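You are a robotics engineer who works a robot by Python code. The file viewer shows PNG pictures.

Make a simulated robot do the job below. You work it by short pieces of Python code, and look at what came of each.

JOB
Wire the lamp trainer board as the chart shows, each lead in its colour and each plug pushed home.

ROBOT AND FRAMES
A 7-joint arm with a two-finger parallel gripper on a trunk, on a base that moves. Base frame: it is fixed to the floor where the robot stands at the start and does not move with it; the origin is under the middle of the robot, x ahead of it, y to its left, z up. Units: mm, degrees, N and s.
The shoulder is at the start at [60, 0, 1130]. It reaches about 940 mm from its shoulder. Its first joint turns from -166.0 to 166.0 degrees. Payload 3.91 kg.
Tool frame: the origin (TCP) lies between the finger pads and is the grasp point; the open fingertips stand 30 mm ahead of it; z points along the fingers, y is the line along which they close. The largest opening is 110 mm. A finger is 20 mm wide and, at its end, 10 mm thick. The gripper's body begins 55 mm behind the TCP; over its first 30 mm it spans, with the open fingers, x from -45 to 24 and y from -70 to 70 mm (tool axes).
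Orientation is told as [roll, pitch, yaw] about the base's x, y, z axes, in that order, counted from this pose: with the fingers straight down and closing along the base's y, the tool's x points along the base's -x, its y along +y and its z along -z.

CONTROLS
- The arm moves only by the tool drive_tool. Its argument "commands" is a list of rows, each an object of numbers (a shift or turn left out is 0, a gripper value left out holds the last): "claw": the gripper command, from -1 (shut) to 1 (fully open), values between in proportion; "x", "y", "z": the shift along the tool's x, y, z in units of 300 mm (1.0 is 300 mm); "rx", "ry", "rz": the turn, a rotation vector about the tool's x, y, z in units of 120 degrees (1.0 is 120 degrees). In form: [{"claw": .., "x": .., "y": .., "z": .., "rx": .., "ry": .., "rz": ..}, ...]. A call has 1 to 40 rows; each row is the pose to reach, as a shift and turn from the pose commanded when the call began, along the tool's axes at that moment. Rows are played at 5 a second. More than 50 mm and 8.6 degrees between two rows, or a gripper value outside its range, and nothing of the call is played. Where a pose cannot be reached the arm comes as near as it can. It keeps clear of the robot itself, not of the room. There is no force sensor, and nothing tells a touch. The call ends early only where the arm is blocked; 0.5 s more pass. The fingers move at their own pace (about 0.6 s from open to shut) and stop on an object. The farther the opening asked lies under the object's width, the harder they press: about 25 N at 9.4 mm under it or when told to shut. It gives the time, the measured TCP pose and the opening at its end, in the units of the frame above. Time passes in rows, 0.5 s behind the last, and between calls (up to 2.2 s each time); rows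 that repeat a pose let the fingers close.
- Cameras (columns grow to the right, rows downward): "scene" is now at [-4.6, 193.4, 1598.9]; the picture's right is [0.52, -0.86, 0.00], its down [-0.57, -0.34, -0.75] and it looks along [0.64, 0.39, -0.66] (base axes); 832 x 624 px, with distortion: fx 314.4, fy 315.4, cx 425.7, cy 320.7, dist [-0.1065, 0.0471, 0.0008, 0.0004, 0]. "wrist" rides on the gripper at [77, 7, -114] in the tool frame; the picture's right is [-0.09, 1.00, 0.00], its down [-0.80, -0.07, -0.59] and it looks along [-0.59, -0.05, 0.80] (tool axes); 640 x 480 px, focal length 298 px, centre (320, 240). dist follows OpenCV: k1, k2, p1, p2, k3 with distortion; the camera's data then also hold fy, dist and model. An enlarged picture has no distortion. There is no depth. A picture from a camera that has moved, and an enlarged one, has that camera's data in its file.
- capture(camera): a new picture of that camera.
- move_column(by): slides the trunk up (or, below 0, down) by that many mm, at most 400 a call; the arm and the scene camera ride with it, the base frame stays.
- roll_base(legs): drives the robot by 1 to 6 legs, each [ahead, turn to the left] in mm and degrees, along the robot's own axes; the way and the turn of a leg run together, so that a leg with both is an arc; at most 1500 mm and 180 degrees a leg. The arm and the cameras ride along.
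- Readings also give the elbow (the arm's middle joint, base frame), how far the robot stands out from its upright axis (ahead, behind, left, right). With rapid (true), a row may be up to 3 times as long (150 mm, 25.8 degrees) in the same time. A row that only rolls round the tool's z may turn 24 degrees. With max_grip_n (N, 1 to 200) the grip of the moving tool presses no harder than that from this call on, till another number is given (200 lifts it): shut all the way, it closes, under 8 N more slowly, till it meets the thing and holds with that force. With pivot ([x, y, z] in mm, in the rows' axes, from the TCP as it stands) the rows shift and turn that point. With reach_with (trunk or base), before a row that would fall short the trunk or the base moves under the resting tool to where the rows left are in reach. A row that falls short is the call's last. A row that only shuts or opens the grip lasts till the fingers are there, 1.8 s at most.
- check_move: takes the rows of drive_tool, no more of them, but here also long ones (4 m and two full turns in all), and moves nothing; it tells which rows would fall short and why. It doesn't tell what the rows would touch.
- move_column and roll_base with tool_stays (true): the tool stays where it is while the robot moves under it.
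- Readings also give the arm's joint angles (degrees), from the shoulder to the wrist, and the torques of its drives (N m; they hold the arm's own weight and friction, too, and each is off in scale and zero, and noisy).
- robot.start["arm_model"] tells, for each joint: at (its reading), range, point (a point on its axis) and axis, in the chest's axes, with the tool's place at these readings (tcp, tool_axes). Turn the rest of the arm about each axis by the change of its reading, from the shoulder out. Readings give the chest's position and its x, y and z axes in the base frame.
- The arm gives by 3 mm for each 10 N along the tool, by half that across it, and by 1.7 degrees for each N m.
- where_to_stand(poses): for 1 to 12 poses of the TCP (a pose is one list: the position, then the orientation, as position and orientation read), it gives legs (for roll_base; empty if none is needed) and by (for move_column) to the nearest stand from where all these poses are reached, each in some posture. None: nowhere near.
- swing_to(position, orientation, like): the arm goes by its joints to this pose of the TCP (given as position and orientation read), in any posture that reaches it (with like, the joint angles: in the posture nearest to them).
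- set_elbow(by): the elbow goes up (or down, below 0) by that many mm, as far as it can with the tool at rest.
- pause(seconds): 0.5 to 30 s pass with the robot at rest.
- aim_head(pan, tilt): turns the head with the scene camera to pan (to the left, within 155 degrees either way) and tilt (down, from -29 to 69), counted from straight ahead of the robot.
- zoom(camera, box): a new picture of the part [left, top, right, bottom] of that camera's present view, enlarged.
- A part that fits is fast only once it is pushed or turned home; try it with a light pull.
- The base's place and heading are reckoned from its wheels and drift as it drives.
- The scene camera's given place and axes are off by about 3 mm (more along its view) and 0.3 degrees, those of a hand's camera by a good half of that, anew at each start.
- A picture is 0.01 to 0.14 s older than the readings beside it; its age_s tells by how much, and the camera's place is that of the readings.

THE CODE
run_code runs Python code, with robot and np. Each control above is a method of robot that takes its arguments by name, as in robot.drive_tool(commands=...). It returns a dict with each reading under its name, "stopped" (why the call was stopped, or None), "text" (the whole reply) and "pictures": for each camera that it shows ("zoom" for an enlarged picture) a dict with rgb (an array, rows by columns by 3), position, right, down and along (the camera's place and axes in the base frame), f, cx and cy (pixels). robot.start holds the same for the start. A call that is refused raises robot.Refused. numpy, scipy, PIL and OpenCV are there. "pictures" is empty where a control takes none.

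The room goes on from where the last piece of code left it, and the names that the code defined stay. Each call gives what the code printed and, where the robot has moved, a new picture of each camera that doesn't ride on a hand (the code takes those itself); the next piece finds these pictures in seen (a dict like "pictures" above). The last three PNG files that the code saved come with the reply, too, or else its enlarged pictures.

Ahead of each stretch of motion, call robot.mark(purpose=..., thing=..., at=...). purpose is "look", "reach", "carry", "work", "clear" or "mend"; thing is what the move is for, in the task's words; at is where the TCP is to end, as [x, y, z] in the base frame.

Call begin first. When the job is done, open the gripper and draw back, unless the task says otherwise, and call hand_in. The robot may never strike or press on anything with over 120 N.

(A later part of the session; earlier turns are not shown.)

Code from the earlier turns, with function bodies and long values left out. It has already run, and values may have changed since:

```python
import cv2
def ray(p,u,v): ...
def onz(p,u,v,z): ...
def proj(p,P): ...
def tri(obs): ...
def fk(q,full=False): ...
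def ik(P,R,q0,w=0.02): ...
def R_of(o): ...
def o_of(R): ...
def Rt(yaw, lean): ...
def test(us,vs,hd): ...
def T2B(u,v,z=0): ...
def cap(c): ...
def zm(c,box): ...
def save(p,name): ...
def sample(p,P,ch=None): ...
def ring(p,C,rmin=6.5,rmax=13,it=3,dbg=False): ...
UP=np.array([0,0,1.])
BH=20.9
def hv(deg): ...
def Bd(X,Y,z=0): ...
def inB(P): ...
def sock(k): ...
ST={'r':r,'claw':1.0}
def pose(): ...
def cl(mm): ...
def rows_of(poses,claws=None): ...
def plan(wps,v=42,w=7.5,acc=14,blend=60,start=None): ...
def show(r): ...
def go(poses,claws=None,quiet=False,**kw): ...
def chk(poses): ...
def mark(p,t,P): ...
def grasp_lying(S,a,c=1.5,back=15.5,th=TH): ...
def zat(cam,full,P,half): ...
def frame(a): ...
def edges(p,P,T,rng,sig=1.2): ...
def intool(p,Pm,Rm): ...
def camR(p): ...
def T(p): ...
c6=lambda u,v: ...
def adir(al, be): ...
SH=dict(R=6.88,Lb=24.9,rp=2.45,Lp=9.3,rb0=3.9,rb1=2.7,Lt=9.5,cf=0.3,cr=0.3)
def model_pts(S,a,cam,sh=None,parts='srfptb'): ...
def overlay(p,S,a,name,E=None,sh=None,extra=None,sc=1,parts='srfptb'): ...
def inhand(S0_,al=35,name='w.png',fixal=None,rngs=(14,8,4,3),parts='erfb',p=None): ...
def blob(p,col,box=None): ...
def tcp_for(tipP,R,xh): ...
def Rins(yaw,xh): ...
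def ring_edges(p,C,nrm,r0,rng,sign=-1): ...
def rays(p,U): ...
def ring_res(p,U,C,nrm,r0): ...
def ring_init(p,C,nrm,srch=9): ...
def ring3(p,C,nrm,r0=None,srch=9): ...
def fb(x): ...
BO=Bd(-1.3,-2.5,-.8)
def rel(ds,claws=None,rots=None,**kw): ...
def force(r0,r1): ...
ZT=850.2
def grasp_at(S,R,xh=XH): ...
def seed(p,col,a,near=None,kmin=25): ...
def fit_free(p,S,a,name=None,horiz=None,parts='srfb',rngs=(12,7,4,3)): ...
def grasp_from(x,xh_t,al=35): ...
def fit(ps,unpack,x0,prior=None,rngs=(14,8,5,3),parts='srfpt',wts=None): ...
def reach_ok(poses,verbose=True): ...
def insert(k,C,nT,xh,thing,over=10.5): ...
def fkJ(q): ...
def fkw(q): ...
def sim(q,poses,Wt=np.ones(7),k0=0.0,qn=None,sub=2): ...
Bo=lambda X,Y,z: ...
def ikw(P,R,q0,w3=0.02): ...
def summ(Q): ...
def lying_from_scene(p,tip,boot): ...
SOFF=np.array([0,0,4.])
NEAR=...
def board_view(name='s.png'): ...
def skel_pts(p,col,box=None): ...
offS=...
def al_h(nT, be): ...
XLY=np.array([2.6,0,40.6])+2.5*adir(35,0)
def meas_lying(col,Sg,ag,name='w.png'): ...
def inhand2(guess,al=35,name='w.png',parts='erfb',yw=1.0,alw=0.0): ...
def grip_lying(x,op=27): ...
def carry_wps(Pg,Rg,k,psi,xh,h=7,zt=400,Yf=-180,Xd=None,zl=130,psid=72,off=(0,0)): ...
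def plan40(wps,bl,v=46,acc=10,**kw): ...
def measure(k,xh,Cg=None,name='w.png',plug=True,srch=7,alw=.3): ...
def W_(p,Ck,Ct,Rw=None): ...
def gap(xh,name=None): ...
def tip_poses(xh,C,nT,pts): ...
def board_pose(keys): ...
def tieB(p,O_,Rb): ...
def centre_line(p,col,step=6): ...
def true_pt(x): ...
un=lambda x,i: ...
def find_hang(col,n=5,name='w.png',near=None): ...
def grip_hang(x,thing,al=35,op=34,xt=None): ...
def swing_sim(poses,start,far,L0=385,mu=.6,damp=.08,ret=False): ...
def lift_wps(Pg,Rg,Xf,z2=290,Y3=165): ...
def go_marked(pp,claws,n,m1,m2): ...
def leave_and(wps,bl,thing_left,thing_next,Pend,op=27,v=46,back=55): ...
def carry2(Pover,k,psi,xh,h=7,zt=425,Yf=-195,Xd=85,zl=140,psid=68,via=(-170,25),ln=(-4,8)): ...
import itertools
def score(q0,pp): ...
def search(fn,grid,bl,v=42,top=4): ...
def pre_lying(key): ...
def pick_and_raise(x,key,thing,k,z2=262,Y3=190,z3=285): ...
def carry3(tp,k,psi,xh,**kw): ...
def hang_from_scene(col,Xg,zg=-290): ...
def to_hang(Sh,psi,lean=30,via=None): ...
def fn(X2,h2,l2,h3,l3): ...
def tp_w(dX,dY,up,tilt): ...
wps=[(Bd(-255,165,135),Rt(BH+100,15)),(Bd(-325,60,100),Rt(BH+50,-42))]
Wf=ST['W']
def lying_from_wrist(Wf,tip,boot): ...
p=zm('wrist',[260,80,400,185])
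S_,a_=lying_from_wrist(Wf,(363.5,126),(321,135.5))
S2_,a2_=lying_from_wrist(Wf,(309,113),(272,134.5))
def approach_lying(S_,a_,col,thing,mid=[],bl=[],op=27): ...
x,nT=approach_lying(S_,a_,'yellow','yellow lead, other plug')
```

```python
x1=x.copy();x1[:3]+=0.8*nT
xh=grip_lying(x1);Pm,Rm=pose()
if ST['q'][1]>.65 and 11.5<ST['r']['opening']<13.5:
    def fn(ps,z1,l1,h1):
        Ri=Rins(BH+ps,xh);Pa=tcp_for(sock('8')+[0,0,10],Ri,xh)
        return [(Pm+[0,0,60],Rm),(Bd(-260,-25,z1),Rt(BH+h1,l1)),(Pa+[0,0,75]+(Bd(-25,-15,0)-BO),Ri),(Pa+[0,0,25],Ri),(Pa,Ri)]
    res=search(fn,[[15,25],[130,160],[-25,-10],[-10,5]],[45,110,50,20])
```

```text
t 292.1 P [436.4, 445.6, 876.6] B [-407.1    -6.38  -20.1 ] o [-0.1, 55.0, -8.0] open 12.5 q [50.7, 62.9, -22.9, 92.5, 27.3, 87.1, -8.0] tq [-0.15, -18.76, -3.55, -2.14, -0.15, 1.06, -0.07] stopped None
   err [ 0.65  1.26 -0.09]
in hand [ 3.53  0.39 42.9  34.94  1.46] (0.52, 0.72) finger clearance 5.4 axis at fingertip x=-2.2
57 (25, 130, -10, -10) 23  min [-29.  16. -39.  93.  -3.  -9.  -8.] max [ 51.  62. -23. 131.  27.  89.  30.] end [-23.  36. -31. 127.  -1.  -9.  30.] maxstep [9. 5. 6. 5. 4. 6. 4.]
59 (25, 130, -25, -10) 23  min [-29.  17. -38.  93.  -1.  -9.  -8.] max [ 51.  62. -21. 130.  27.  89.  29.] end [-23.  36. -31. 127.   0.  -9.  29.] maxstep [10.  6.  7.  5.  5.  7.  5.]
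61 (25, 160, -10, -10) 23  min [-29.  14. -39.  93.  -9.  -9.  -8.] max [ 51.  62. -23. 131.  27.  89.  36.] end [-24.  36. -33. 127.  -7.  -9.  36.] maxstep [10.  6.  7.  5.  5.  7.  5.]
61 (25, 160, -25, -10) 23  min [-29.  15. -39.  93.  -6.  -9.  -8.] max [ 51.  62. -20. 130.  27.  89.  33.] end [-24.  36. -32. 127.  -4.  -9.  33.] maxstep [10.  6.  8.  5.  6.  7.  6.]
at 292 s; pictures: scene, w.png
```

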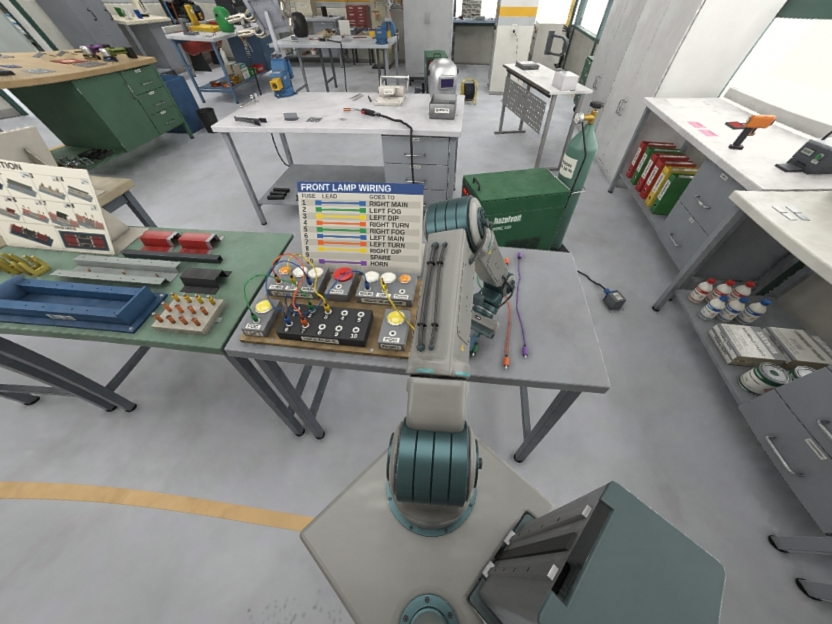

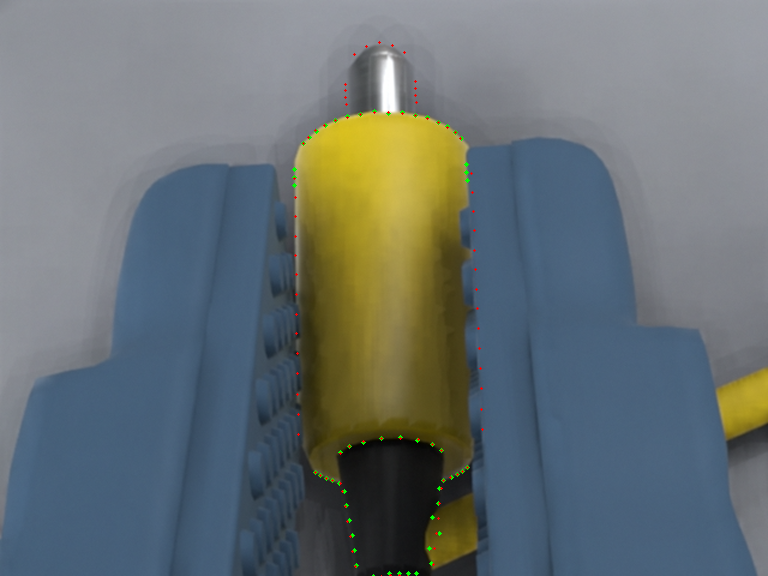

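```python
res=search(fn,[[-15,0,10,45,60],[135],[-15],[0]],[45,110,50,20],top=5)
```

```text
52 (45, 135, -15, 0) 25  min [ 10.  15. -25.  93.  15. -15. -26.] max [ 51.  62.  13. 132.  27.  89.  -3.] end [ 21.  32.  13. 129.  19. -15. -25.] maxstep [5. 5. 8. 4. 2. 7. 5.]
69 (0, 135, -15, 0) 23  min [-43.  18. -50.  93. -14.   8.  -8.] max [ 51.  62. -23. 126.  27.  89.  70.] end [-38.  44. -44. 119. -10.   8.  70.] maxstep [11.  6.  8.  4.  7.  7. 12.]
69 (10, 135, -15, 0) 23  min [-41.  17. -49.  93. -12.   0.  -8.] max [ 51.  62. -23. 128.  27.  89.  58.] end [-35.  42. -42. 123.  -9.   0.  58.] maxstep [12.  6.  9.  4.  7.  7. 11.]
71 (-15, 135, -15, 0) 23  min [-43.  19. -49.  93. -13.  21.  -8.] max [ 51.  62. -23. 124.  27.  89.  83.] end [-38.  47. -44. 112.  -9.  21.  83.] maxstep [10.  6.  6.  4.  6.  6. 13.]
81 (60, 135, -15, 0) 27  min [ 15.  15. -25.  93.  15. -15. -75.] max [ 52.  62.  43. 131.  48.  89.  -4.] end [ 52.  40.  43. 127.  41. -15. -74.] maxstep [12.  6. 16.  4.  7.  7. 12.]
at 292 s; pictures: none, as the robot has not moved
```

```python
pp=res[0][2]
if reach_ok(pp):
    mark('carry','yellow plug to fuse 8',pp[-1][0]);go(pp)
    C,nT,xh=measure('8',xh,alw=.2);board_view()
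```

```text
25 rows: every row is in reach
t 297.5 P [286.5, 807.6, 952.5] B [-15.45 -17.28  55.8 ] o [-1.9, -35.0, 66.8] open 12.5 q [20.9, 31.5, 12.5, 128.9, 18.9, -15.7, -24.9] tq [0.33, -13.66, 1.27, -2.79, -0.13, -0.7, -0.06] stopped None
   err [-1.27 -1.04 -1.16]
in hand [ 3.62  0.23 42.89 35.5   1.06] (0.3, 0.79) finger clearance 5.3 axis at fingertip x=-2.3
ring [11.64 -1.99 58.55] (85, 0.04) board [-0.95  2.24  1.24] | tip height 7.60  off fwd 2.47 side -2.59 | tilt -0.7 -0.4
at 298 s; pictures: scene, w.png, s.png
```

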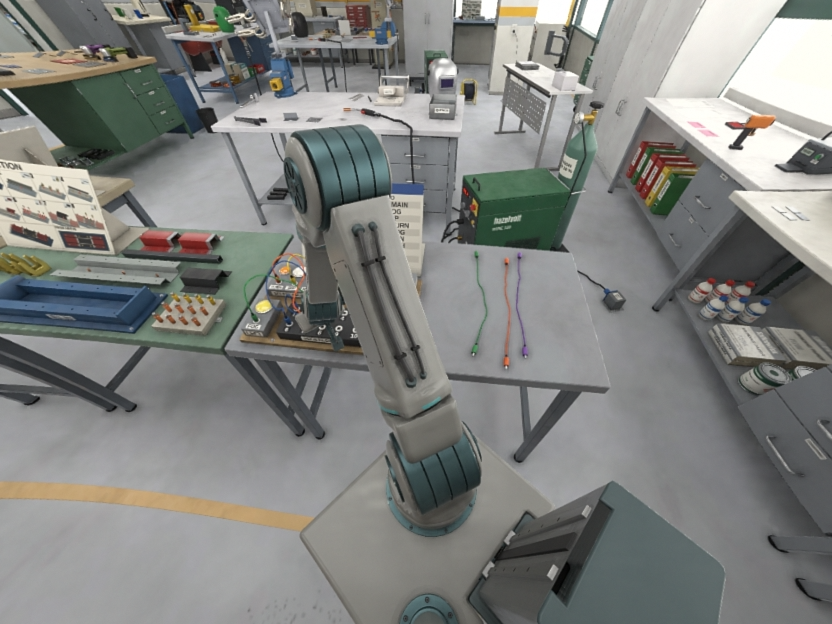

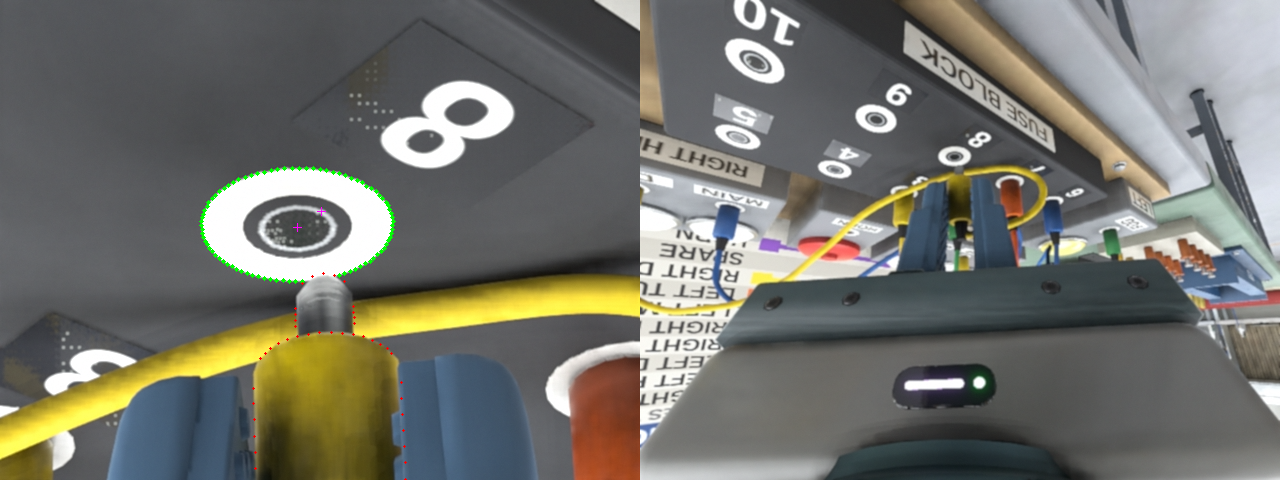

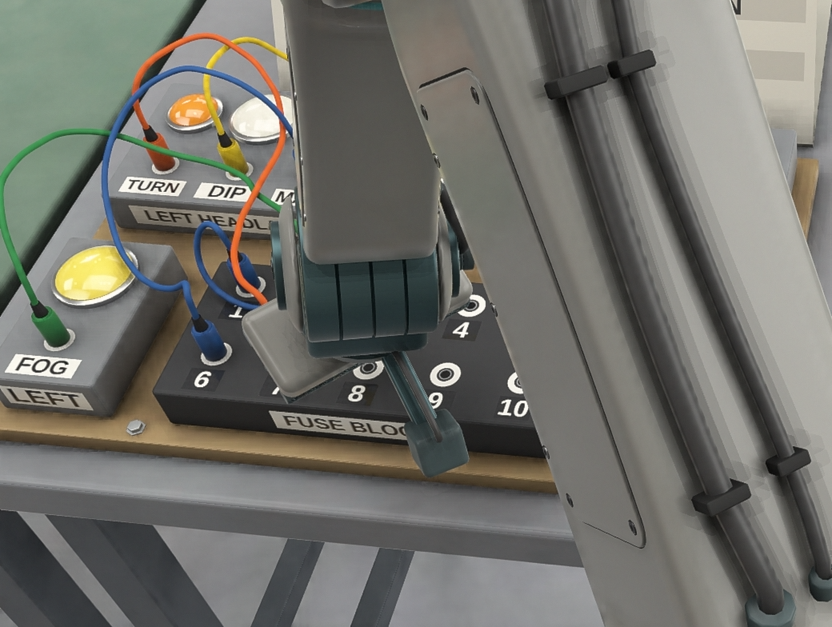

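```python
def cable_pos(p,col,us,v0,v1,C,nT):
    pt=T(p);fw=np.cross([0,1,0],nT);fw/=np.linalg.norm(fw);lf=np.cross(nT,fw);rgb=p['rgb'].astype(float)
    sc={'yellow':rgb[...,0]+rgb[...,1]-2*rgb[...,2],'orange':2*rgb[...,0]-rgb[...,1]-rgb[...,2],'green':2*rgb[...,1]-rgb[...,0]-rgb[...,2],'blue':2*rgb[...,2]-rgb[...,0]-rgb[...,1],'purple':rgb[...,0]+rgb[...,2]-2*rgb[...,1]}[col]/(rgb.sum(-1)+60)
    out=[]
    for u in us:
        c=sc[v0:v1,u-2:u+3].mean(1);m=np.clip((c/np.percentile(c,85)-.3)/.4,0,1);out.append((u,v0+(m*np.arange(len(m))).sum()/m.sum(),m.sum()))
    out=np.array(out);sl=np.gradient(out[:,1],out[:,0])
    for (u,v,w),s_ in zip(out,sl):
        t=4*p['f']/(w/np.hypot(1,s_));o_,d_=ray(pt,u,v);d_=d_/np.linalg.norm(d_);P=o_+t*d_-C
        t2=(2-(o_-C)@nT)/(d_@nT);P2=o_+t2*d_-C
        print(int(u),round(v),round(w,1),'by width fwd %.1f left %.1f up %.1f | on the plate fwd %.1f left %.1f'%(P@fw,P@lf,P@nT,P2@fw,P2@lf))
cable_pos(ST['p'],'yellow',[410,440,480,520,560],262,345,C,nT)
def enter(k,C,nT,xh,thing,depth=2):
    a=adir(*xh[3:5]);tip=xh[:3]+SH['Lp']*a;d=C-tip;h=-(d@nT);lat=d+h*nT
    Pm,Rm=pose();mark('work','push the %s home in %s'%(thing,k),Pm+Rm@(lat-(h+9.6)*nT))
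    rel([lat*.7-max(h-4,0)*.4*nT,lat-max(h-2.5,0)*nT,lat-(h+depth)*nT])
    return gap(xh,'w.png')
g,xh2=enter('fuse 8',C,nT,xh,'yellow plug')
```

```text
410 313 40.3 by width fwd 0.2 left 10.8 up 10.4 | on the plate fwd 13.9 left 10.8
440 309 40.2 by width fwd 0.5 left 13.8 up 10.0 | on the plate fwd 13.5 left 13.9
480 304 40.8 by width fwd -1.7 left 17.6 up 11.0 | on the plate fwd 12.9 left 18.2
520 299 40.6 by width fwd -1.6 left 21.4 up 10.7 | on the plate fwd 12.4 left 22.3
560 295 40.9 by width fwd -3.1 left 25.1 up 11.4 | on the plate fwd 12.1 left 26.5
t 298.6 P [289.6, 807.7, 944.0] B [-16.46 -14.34  47.3 ] o [-1.6, -35.0, 66.8] open 12.6 q [21.8, 33.2, 13.0, 128.5, 17.8, -17.0, -24.6] tq [-0.1, -13.48, 0.26, -1.57, 0.07, -0.32, -0.12] stopped None
   err [-0.31 -1.11  1.09]
in hand [ 3.37  0.11 43.34 35.72  0.83] (0.42, 0.83) finger clearance 5.5 axis at fingertip x=-2.9
gap 8.38 [8.38] tilt -0.7
at 299 s; pictures: scene, w.png
```

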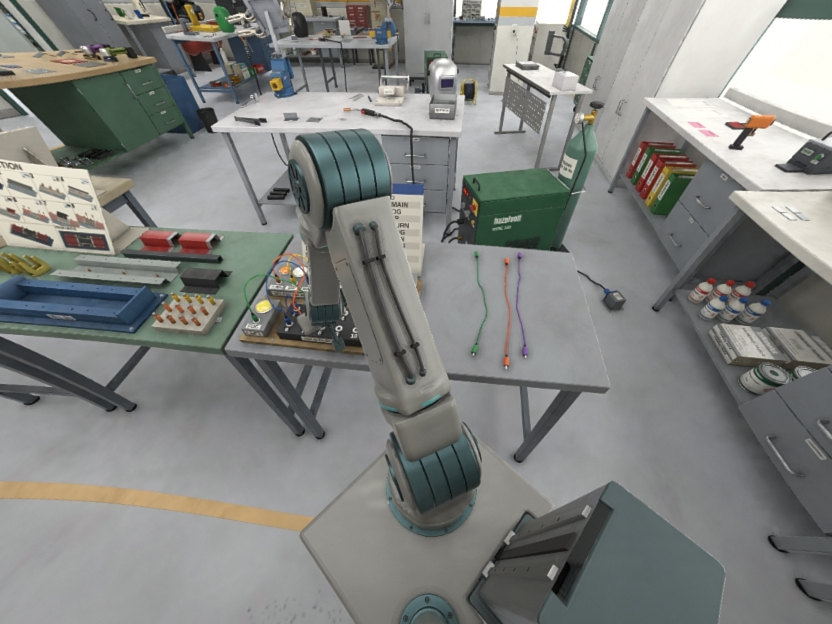

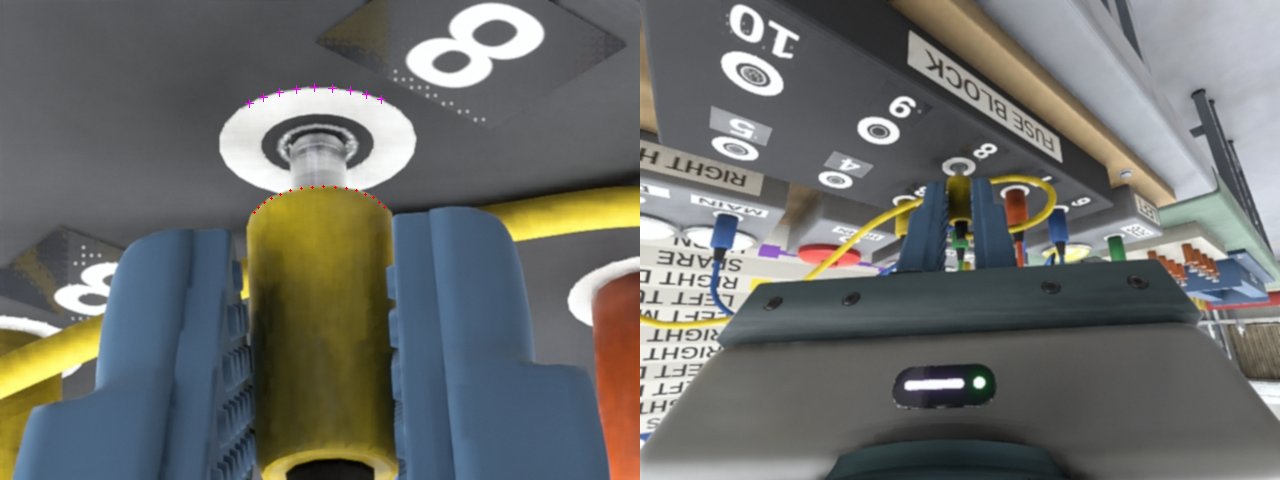

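```python
def home(g,xh,nT,over=10.5):
    H=g;r0=ST['r'];rel([-6*nT,-(H+5)*nT,-(H+over)*nT,-(H+over)*nT,-(H+4)*nT,-(H+.5)*nT]);print('force',force(r0,ST['r'])[0])
    return gap(xh,'w.png')
g,xh=home(g,xh2,nT)
Sx=cap('scene');p=zat('scene',dict(Sx,position=Sx['position']-offS),Bd(-530,390,-40),36);ST['ps']=p;save(p['rgb'],'s.png')
```

```text
t 299.9 P [290.0, 808.1, 936.5] B [-16.23 -13.83  39.8 ] o [-1.7, -35.2, 66.9] open 12.6 q [22.3, 34.5, 13.5, 128.5, 16.9, -18.5, -24.1] tq [0.5, -13.54, -0.04, -1.69, 0.14, -0.26, -0.1] stopped None
   err [0.41 0.37 1.38]
force [-0.74  0.32 -0.04]
in hand [ 3.37  0.21 43.21 36.55  1.09] (0.32, 0.78) finger clearance 5.2 axis at fingertip x=-3.1
gap 0.12 [0.12] tilt -1.4
at 300 s; pictures: scene, w.png, s.png
```

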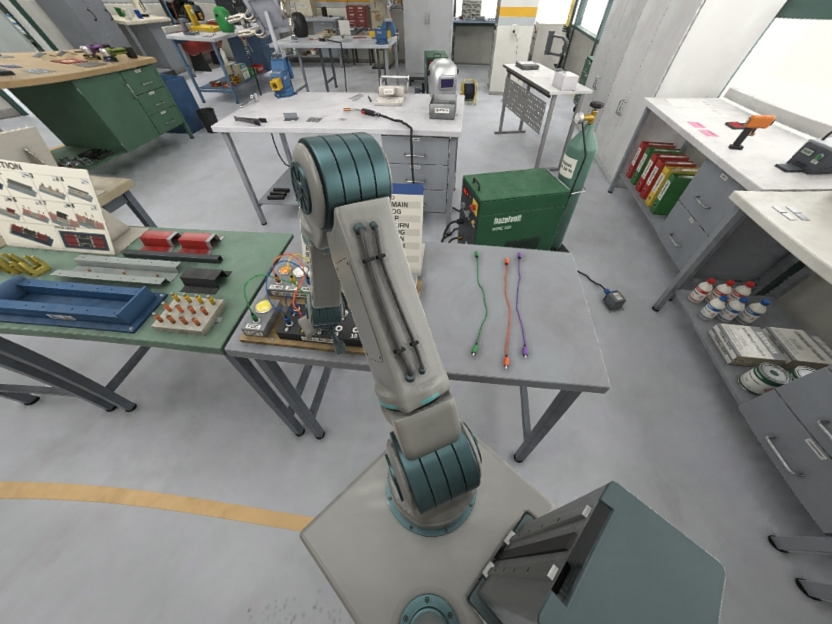

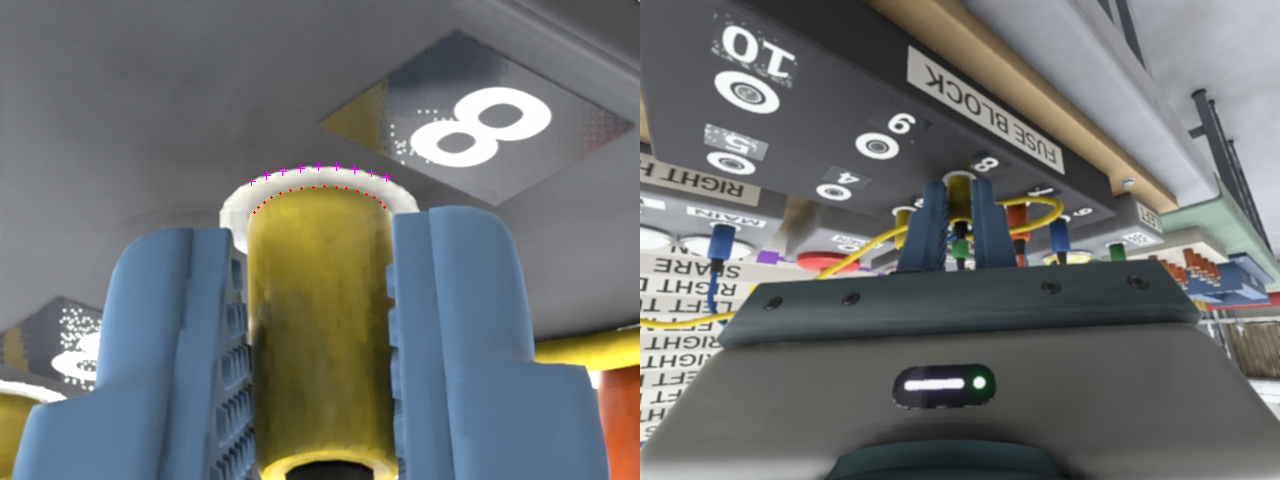

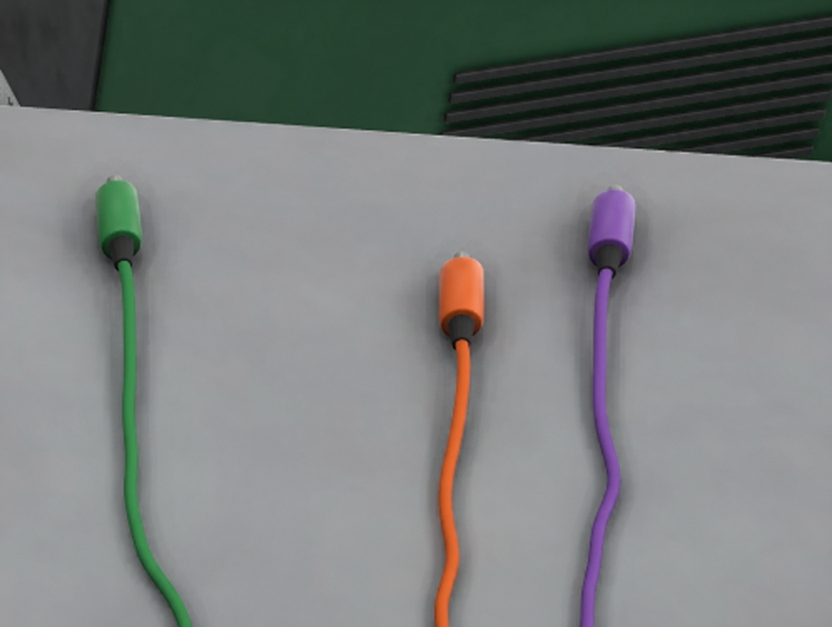

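```python
p=ST['ps']
for key,tip,boot in [('g1f',(114,178),(125,264)),('o1f',(461,254),(462,343)),('pf',(615,187),(606,272))]:
    NEAR[key]=lying_from_scene(p,tip,boot);print(key,inB(NEAR[key][0]),np.degrees(np.arctan2(NEAR[key][1][1],NEAR[key][1][0]))-BH)
Sg,ag,Pg,Rg,Pre=pre_lying('o1f');Sg=Sg+5*ag;Pg=Pg+5*ag;Pre=Pre+5*ag
Pm,Rm=pose();Pb=Pm-70*Rm[:,2]+[0,0,10];p0=[(Pm,Rm)]+plan([(Pb,Rm)],v=30,acc=16)
qb=sim(ST['r']['joint angles'],p0)[-1];b=inB(Pb);print(b)
res=[]
for h1,l1,X2,h2,l2 in itertools.product([50,70,90],[10,-10],[-480,-560],[115,140,160],[-10,-25,-40]):
    wps=[(Bd(-90,-20,175),Rt(BH+48,15)),(Bd(-270,80,205),Rt(BH+h1,l1)),(Bd(X2,265,140),Rt(BH+h2,l2)),(Pre+[0,0,40]-25*ag,Rg),(Pre,Rg)]
    pp=plan40(wps,[55,110,80,30],v=46,acc=12,start=(Pb,Rm));s_,Q=score(qb,pp);res.append((s_,(h1,l1,X2,h2,l2),pp,Q))
res.sort(key=lambda r_:r_[0])
for s_,prm,pp,Q in res[:6]: print(round(s_),prm,len(pp),end='');summ(Q)
print(np.round(res[0][3][::2]));print(np.round([inB(x_) for x_ in fkw(res[0][3][-1])[2]]))
```

```text
g1f [-442.49  439.63  -39.5 ] 5.270600578592671
o1f [-553.09  412.94  -39.5 ] -2.42906604455057
pf [-604.25  453.66  -39.5 ] -7.986780607591916
[-43.8  -43.34 106.97]
79 (50, 10, -480, 140, -40) 31  min [  12.   13.  -25.   73.  -50.  -29. -122.] max [ 57.  68.  13. 135.  20.  48. -24.] end [  57.   68.  -24.   73.  -50.  -28. -121.] maxstep [ 6.  4.  8.  5.  5. 13.  7.]
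79 (50, 10, -560, 140, -40) 31  min [  12.   13.  -16.   73.  -49.  -24. -133.] max [ 63.  66.  13. 135.  20.  48. -24.] end [  63.   66.  -12.   73.  -49.  -23. -132.] maxstep [ 6.  4.  8.  5.  5. 13.  7.]
80 (70, 10, -480, 140, -40) 29  min [  13.   13.  -23.   73.  -50.  -28. -124.] max [ 58.  67.  13. 135.  20.  50. -24.] end [  58.   67.  -21.   73.  -50.  -27. -123.] maxstep [ 6.  4.  8.  5.  5. 13. 12.]
80 (90, -10, -560, 140, -40) 28  min [  12.   14.  -17.   73.  -49.  -25. -130.] max [ 61.  66.  13. 135.  19.  55. -24.] end [  61.   66.  -15.   73.  -49.  -24. -129.] maxstep [ 5.  4.  8.  5.  5. 13.  8.]
80 (50, 10, -480, 160, -40) 31  min [  12.   13.  -12.   73.  -47.  -20. -141.] max [ 68.  65.  13. 135.  20.  46. -24.] end [  68.   65.   -4.   73.  -47.  -19. -140.] maxstep [ 6.  7.  8.  6.  5. 13.  7.]
80 (90, -10, -480, 140, -40) 28  min [  12.   14.  -28.   73.  -50.  -30. -120.] max [ 55.  69.  13. 135.  19.  55. -24.] end [  55.   69.  -27.   73.  -49.  -29. -119.] maxstep [ 5.  4.  8.  5.  5. 13.  8.]
[[  23.   20.   13.  135.   19.   -9.  -24.]
 [  15.   16.    1.  130.   19.    8.  -26.]
 [  15.   13.   -7.  122.   12.   30.  -27.]
 [  25.   14.  -10.  118.   14.   39.  -40.]
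 [  32.   17.  -12.  112.   12.   45.  -52.]
 [  36.   21.  -13.  106.    7.   48.  -62.]
 [  37.   25.  -14.  102.   -0.   47.  -71.]
 [  38.   28.  -14.   99.   -8.   44.  -80.]
 [  39.   31.  -15.   97.  -15.   40.  -89.]
 [  41.   34.  -16.   96.  -23.   34.  -97.]
 [  42.   38.  -17.   95.  -30.   26. -104.]
 [  44.   41.  -20.   94.  -38.   14. -110.]
 [  47.   48.  -23.   93.  -44.   -5. -114.]
 [  51.   56.  -25.   87.  -47.  -22. -120.]
 [  56.   64.  -24.   78.  -50.  -29. -122.]
 [  57.   68.  -24.   73.  -50.  -28. -121.]]
[[-355. -387.   73.]
 [-355. -387.  233.]
 [-362. -281.  276.]
 [-395.  -23.  344.]
 [-440.   70.  287.]
 [-541.  205.  119.]
 [-544.  262.   79.]]
at 300 s; pictures: none, as the robot has not moved
```

```python
wps=[(Bd(-90,-20,180),Rt(BH+48,15)),(Bd(-270,80,205),Rt(BH+70,10)),(Bd(-490,265,140),Rt(BH+140,-38)),(Pre+[0,0,40]-25*ag,Rg),(Pre,Rg)]
if leave_and(wps,[55,110,80,30],'yellow plug','orange lead, far plug',Pg,back=70,op=28):
    x,nT=meas_lying('orange',Sg,ag)
    board_view()
```

```text
min [  12.   13.  -18.   73.  -49.  -24. -131.] max [ 62.  66.  14. 136.  20.  50. -24.] end [  62.   66.  -14.   73.  -49.  -24. -130.] maxstep [ 6.  5.  8.  5.  5. 13. 12.]
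35 rows: every row is in reach
t 307.8 P [843.1, 451.6, 900.9] B [-546.58  375.7     4.2 ] o [0.6, 54.8, -161.1] open 27.8 q [63.9, 65.6, -10.1, 73.1, -49.0, -21.2, -133.2] tq [-0.36, -22.2, -2.06, -4.54, 0.31, -0.83, -0.1] stopped None
   err [2.11 2.82 2.54]
plug [-12.69   2.5   61.13  35.14   0.99] dR -0.02 (0.25, 0.96) world [-551.21  418.18  -41.39] vs guess [-0.91  2.24  0.11]
at 308 s; pictures: scene, w.png, s.png
```

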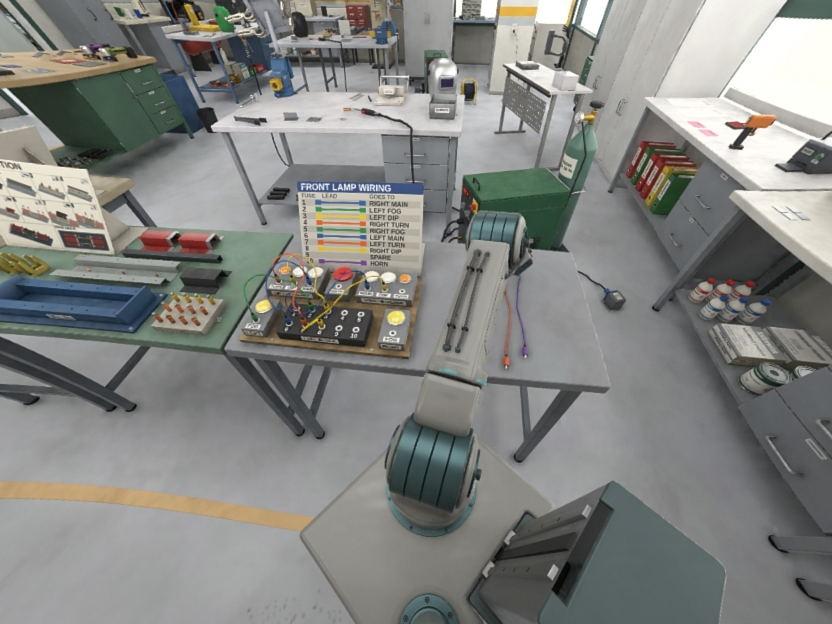

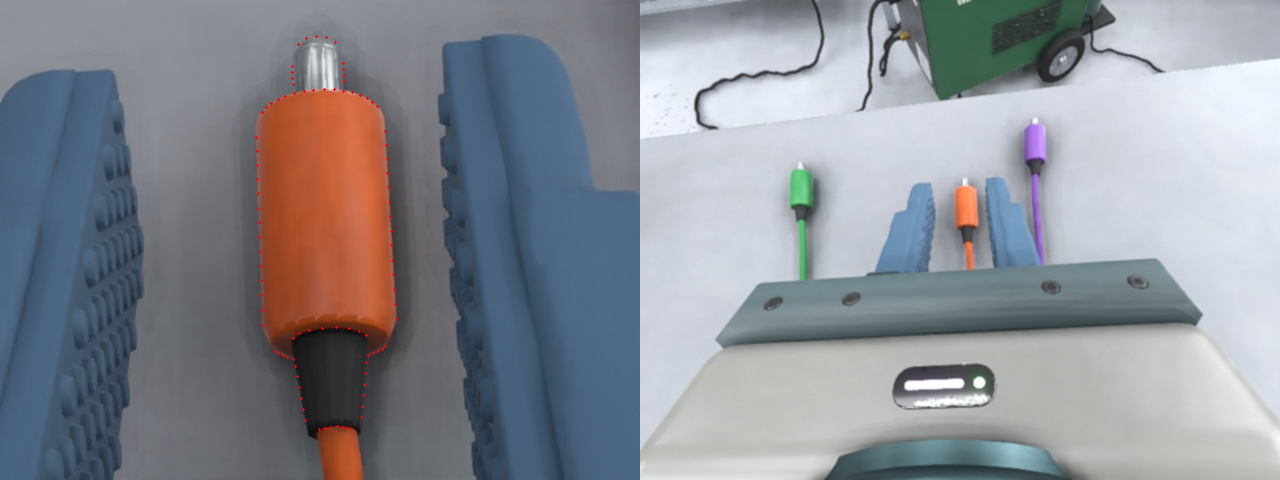

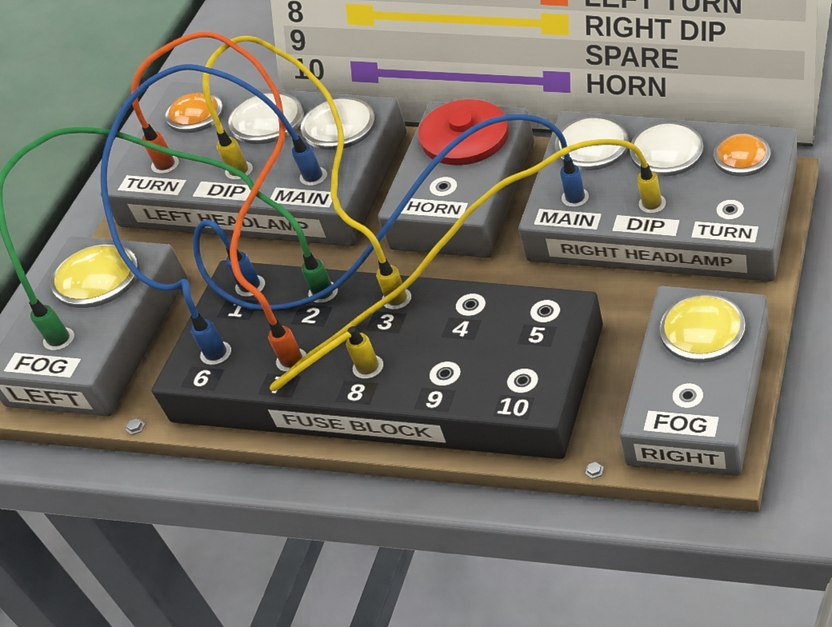

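```python
xh=grip_lying(x,op=28);Pm,Rm=pose()
if ST['q'][1]>.65 and 11.5<ST['r']['opening']<13.5:
    def fn(ps,h1,l1):
        Ri=Rins(BH+ps,xh);Pa=tcp_for(sock('RT')+[0,0,11],Ri,xh)
        return [(Pm+[0,0,50]+(Bd(0,-10,0)-BO),Rm),(Bd(-490,300,165),Rt(BH+h1,l1)),(Bd(-300,205,160),Rt(BH+ps+5,20)),(Pa+[0,0,50],Ri),(Pa,Ri)]
    res=search(fn,[[125],[145,160],[-35,-20]],[40,80,70,35])
    pp=res[0][2]
    if reach_ok(pp):
        mark('carry','orange plug to RIGHT TURN',pp[-1][0]);go(pp)
        C,nT,xh=measure('RT',xh,alw=.2)
        Sx=cap('scene');s=zm('scene',[370,240,550,375]);save(s['rgb'],'s.png')
```

```text
t 309.4 P [849.6, 451.5, 875.6] B [-549.    381.74  -21.1 ] o [0.5, 54.8, -161.8] open 13.0 q [63.4, 69.3, -11.2, 69.8, -46.7, -21.2, -133.4] tq [0.14, -22.16, -1.88, -4.65, 0.24, -0.74, -0.05] stopped None
   err [ 0.68  0.07 -0.99]
in hand [ 3.81  0.12 42.2  35.99  0.62] (0.33, 0.84) finger clearance 4.8 axis at fingertip x=-1.7
52 (125, 145, -35) 23  min [  62.   42.  -11.   69.  -50.  -21. -133.] max [  67.   69.   31.   83.    6.   76. -120.] end [  67.   60.   31.   73.    5.   69. -121.] maxstep [ 1.  5.  4.  3.  5. 10.  3.]
70 (125, 145, -20) 23  min [  64.   51.  -11.   67.  -66.  -21. -133.] max [  81.   69.   48.   78.   -9.   78. -110.] end [  74.   65.   47.   73.  -10.   69. -111.] maxstep [ 8.  4. 16.  2. 10. 15.  6.]
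71 (125, 160, -35) 23  min [  64.   44.  -11.   69.  -64.  -21. -133.] max [  80.   69.   45.   84.   -7.   77. -112.] end [  73.   64.   44.   73.   -8.   69. -113.] maxstep [ 8.  6. 16.  4.  8. 15.  6.]
108 (125, 160, -20) 22  min [  64.   54.  -11.   67.  -79.  -21. -141.] max [  89.   69.   55.   78.  -16.   80. -106.] end [  77.   68.   53.   73.  -17.   70. -107.] maxstep [18.  5. 33.  2. 18. 24. 11.]
23 rows: every row is in reach
t 314.4 P [541.6, 680.0, 953.4] B [-225.66  175.52   56.7 ] o [-1.1, -35.8, 146.5] open 13.0 q [65.8, 58.9, 28.3, 74.0, 7.8, 68.4, -123.0] tq [-0.15, -20.08, 4.37, -3.86, 0.49, 0.39, -0.04] stopped None
   err [ 0.03 -2.89 -0.46]
in hand [ 3.76  0.07 42.54 36.42  0.55] (0.47, 0.98) finger clearance 4.9 axis at fingertip x=-2.2
ring [12.13 -0.33 60.2 ] (90, 0.022) board [ 0.84 -2.34  0.79] | tip height 9.45  off fwd 3.62 side -0.65 | tilt -0.8 -0.4
at 315 s; pictures: scene, w.png, s.png
```

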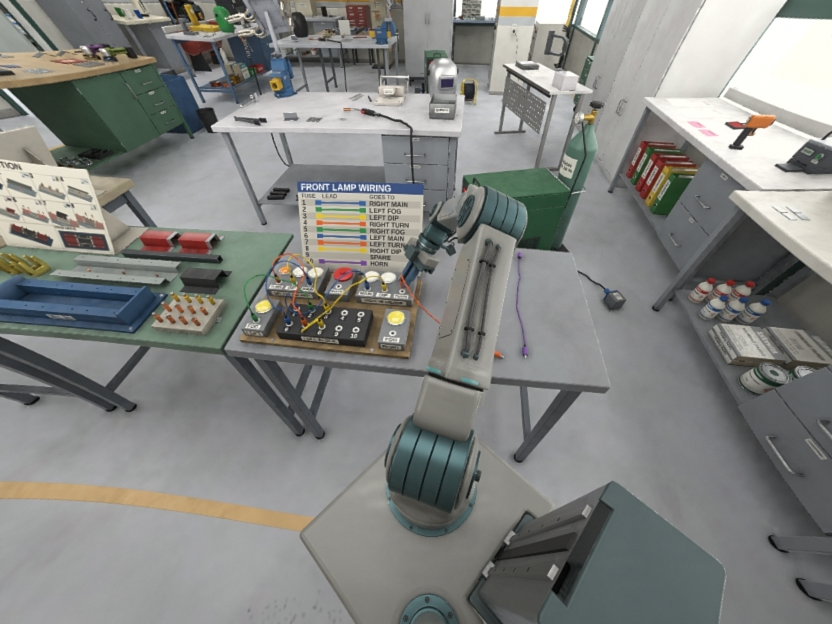

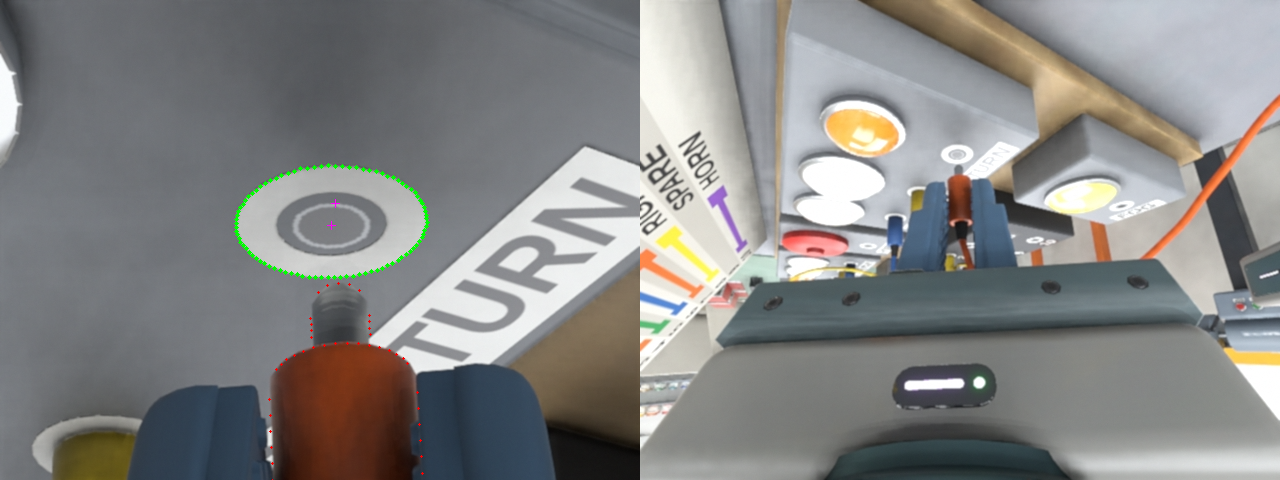

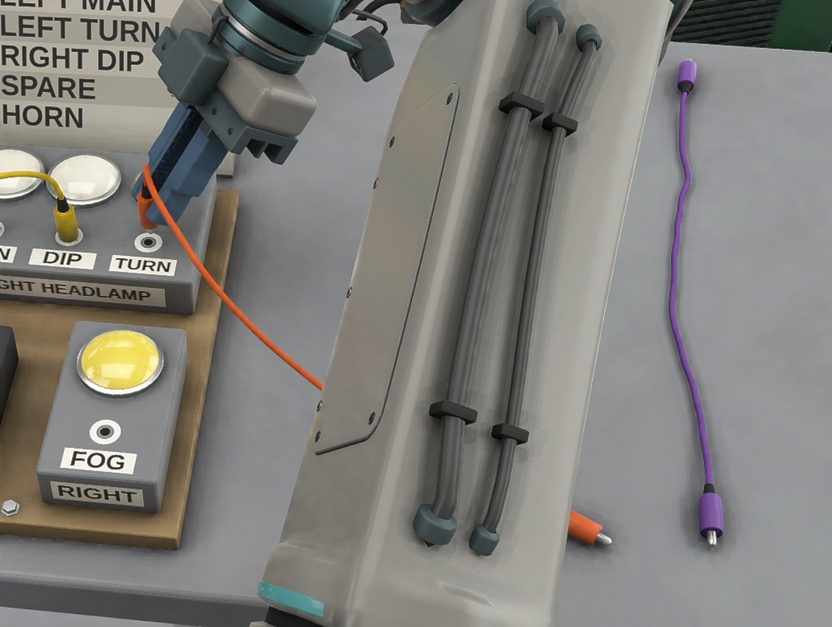

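```python
g,xh=insert('RIGHT TURN',C,nT,xh,'orange plug')
Sx=cap('scene');p=zat('scene',dict(Sx,position=Sx['position']-offS),Bd(-510,-5,-40),26);ST['ps']=p;save(p['rgb'],'s.png')
```

```text
t 317.1 P [539.5, 683.1, 936.1] B [-222.01  174.66   39.4 ] o [-0.9, -35.7, 146.4] open 13.0 q [65.2, 60.7, 28.0, 73.6, 7.4, 67.3, -123.3] tq [-2.61, -18.86, 5.14, -4.16, 0.74, -0.45, -0.06] stopped None
   err [0.58 0.51 2.21]
force [-0.9  -5.02  3.46]
in hand [ 4.31  0.34 42.11 38.84  1.36] (0.52, 0.78) finger clearance 4.5 axis at fingertip x=-1.9
gap 0.46 [0.46] tilt -3.0
at 317 s; pictures: scene, w.png, s.png
```

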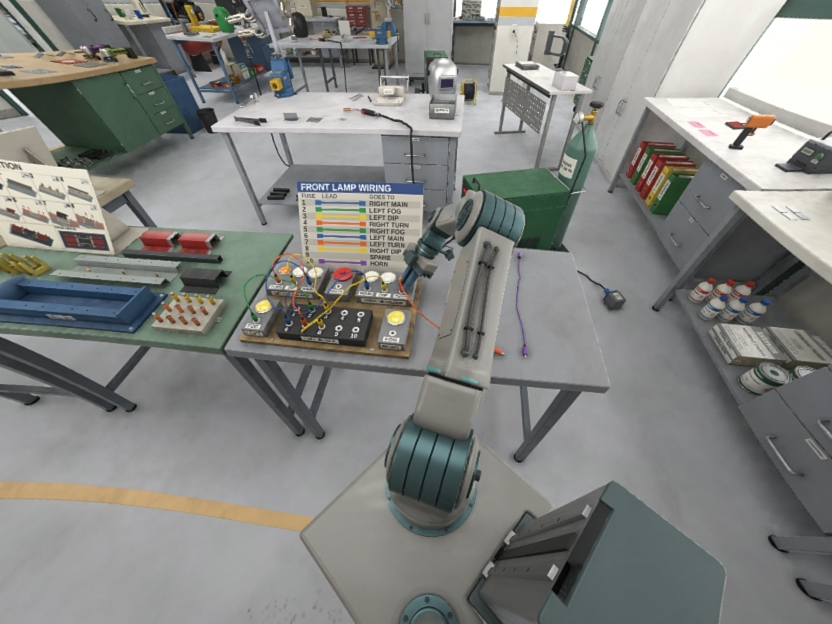

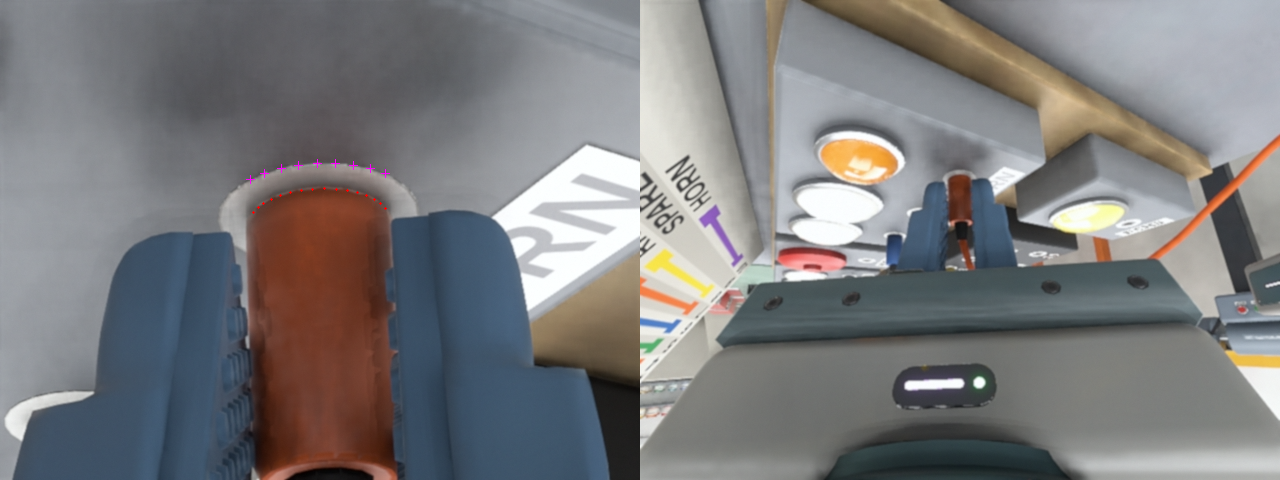

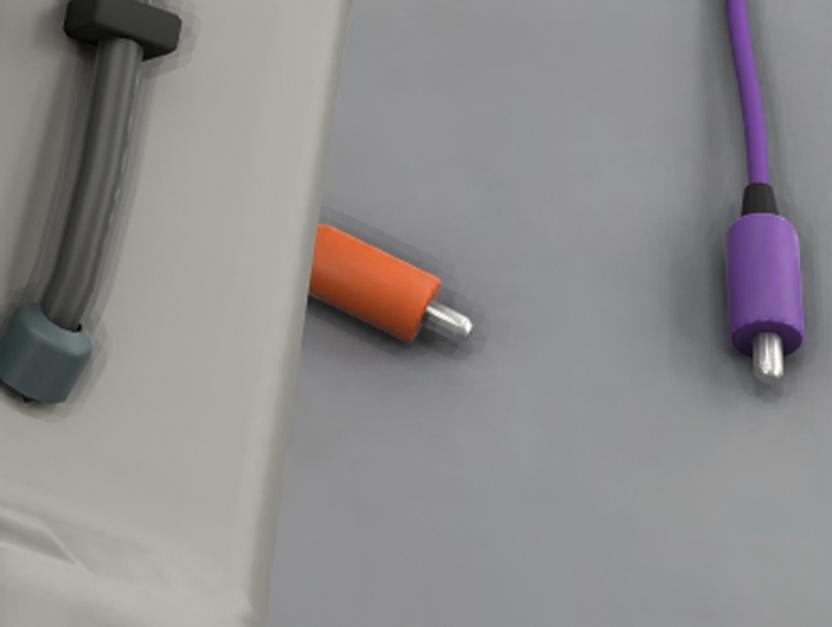

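```python
r0=ST['r'];Pm,Rm=pose();mark('work','try the orange plug in RIGHT TURN with a light pull',Pm+[0,0,2])
rel([2.6*nT,2.6*nT]);print(force(r0,ST['r'])[0])
g,xh_=gap(xh,'w.png')
```

```text
t 317.6 P [539.3, 683.2, 936.3] B [-221.85  174.51   39.6 ] o [-0.9, -35.4, 146.3] open 13.0 q [65.2, 60.5, 28.0, 73.9, 7.3, 66.9, -123.2] tq [-2.66, -21.01, 6.01, -3.93, 1.11, 0.35, -0.05] stopped None
   err [-0.21  0.1  -2.4 ]
[ 2.14  1.56 -5.1 ]
in hand [ 4.31  0.33 42.12 38.83  1.29] (0.49, 0.76) finger clearance 4.5 axis at fingertip x=-1.9
gap 0.52 [0.52] tilt -3.2
at 318 s; pictures: scene, w.png
```

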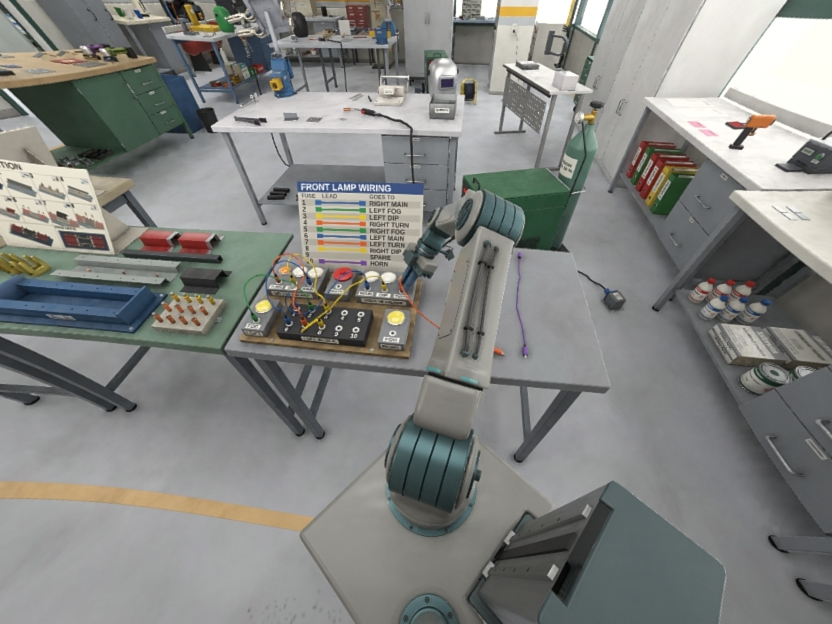

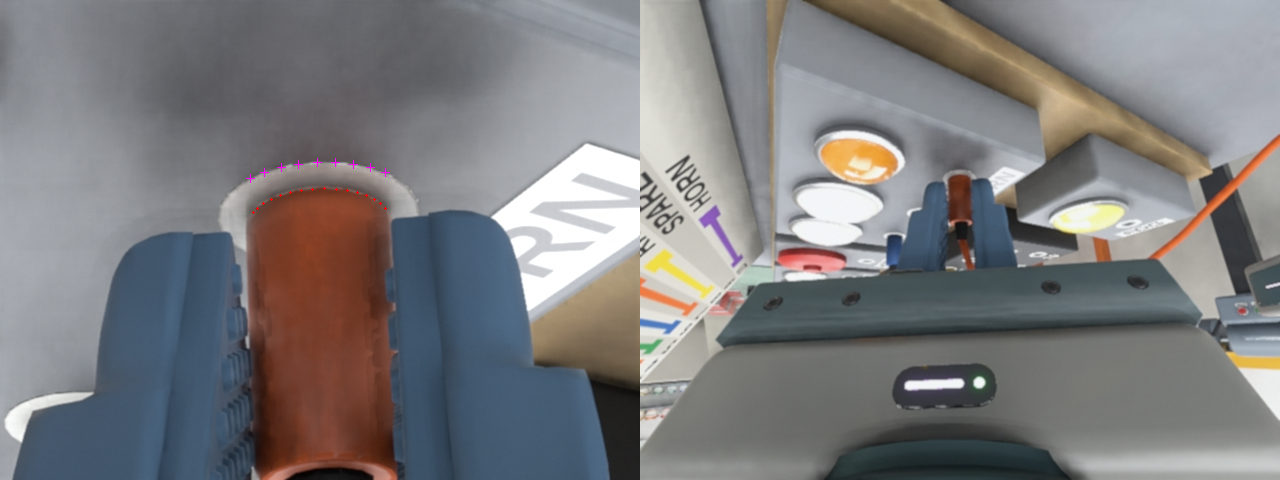

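```python
p=ST['ps']
t=onz(p,473,329,ZT+7+SOFF[2]);b_=onz(p,318,259,ZT+7+SOFF[2]);a=(t-b_)/np.linalg.norm(t-b_);S_=t-9.8*a-SOFF;S_[2]=ZT+7
NEAR['o1']=(S_,a);Sg,ag,Pg,Rg,Pre=pre_lying('o1');print(inB(Sg),o_of(Rg)[2]-BH)
hd_=o_of(Rg)[2]-BH
wps=[(Bd(-310,175,135),Rt(BH+112,15)),(Pre+[0,0,85]-25*ag,Rt(BH+hd_+8,-45)),(Pre,Rg)]
if leave_and(wps,[60,55],'orange plug','orange lead, other plug',Pg,back=65,op=28):
    x,nT=meas_lying('orange',Sg,ag)
```

```text
[-515.91   -4.85  -41.5 ] 65.9761589719403
  min [  32.   32.  -21.   67.  -39.   50. -123.] max [ 67.  60.  28. 115.   7.  77. -30.] end [ 32.  54. -21. 110. -38.  55. -30.] maxstep [4. 6. 4. 5. 5. 4. 8.]
25 rows: every row is in reach
t 323.8 P [479.8, 390.3, 897.9] B [-474.25   14.44    1.2 ] o [0.4, 55.1, 86.9] open 27.6 q [31.9, 54.3, -20.7, 109.3, -37.1, 55.3, -30.3] tq [-0.84, -16.64, -4.17, -1.42, -0.46, 0.89, -0.04] stopped None
   err [ 0.8   2.62 -0.46]
plug [-8.77 -2.37 62.97 34.89  2.1 ] dR -0.03 (0.23, 0.9) world [-517.64   -2.76  -42.03] vs guess [-1.73  2.08 -0.53]
at 324 s; pictures: scene, w.png
```

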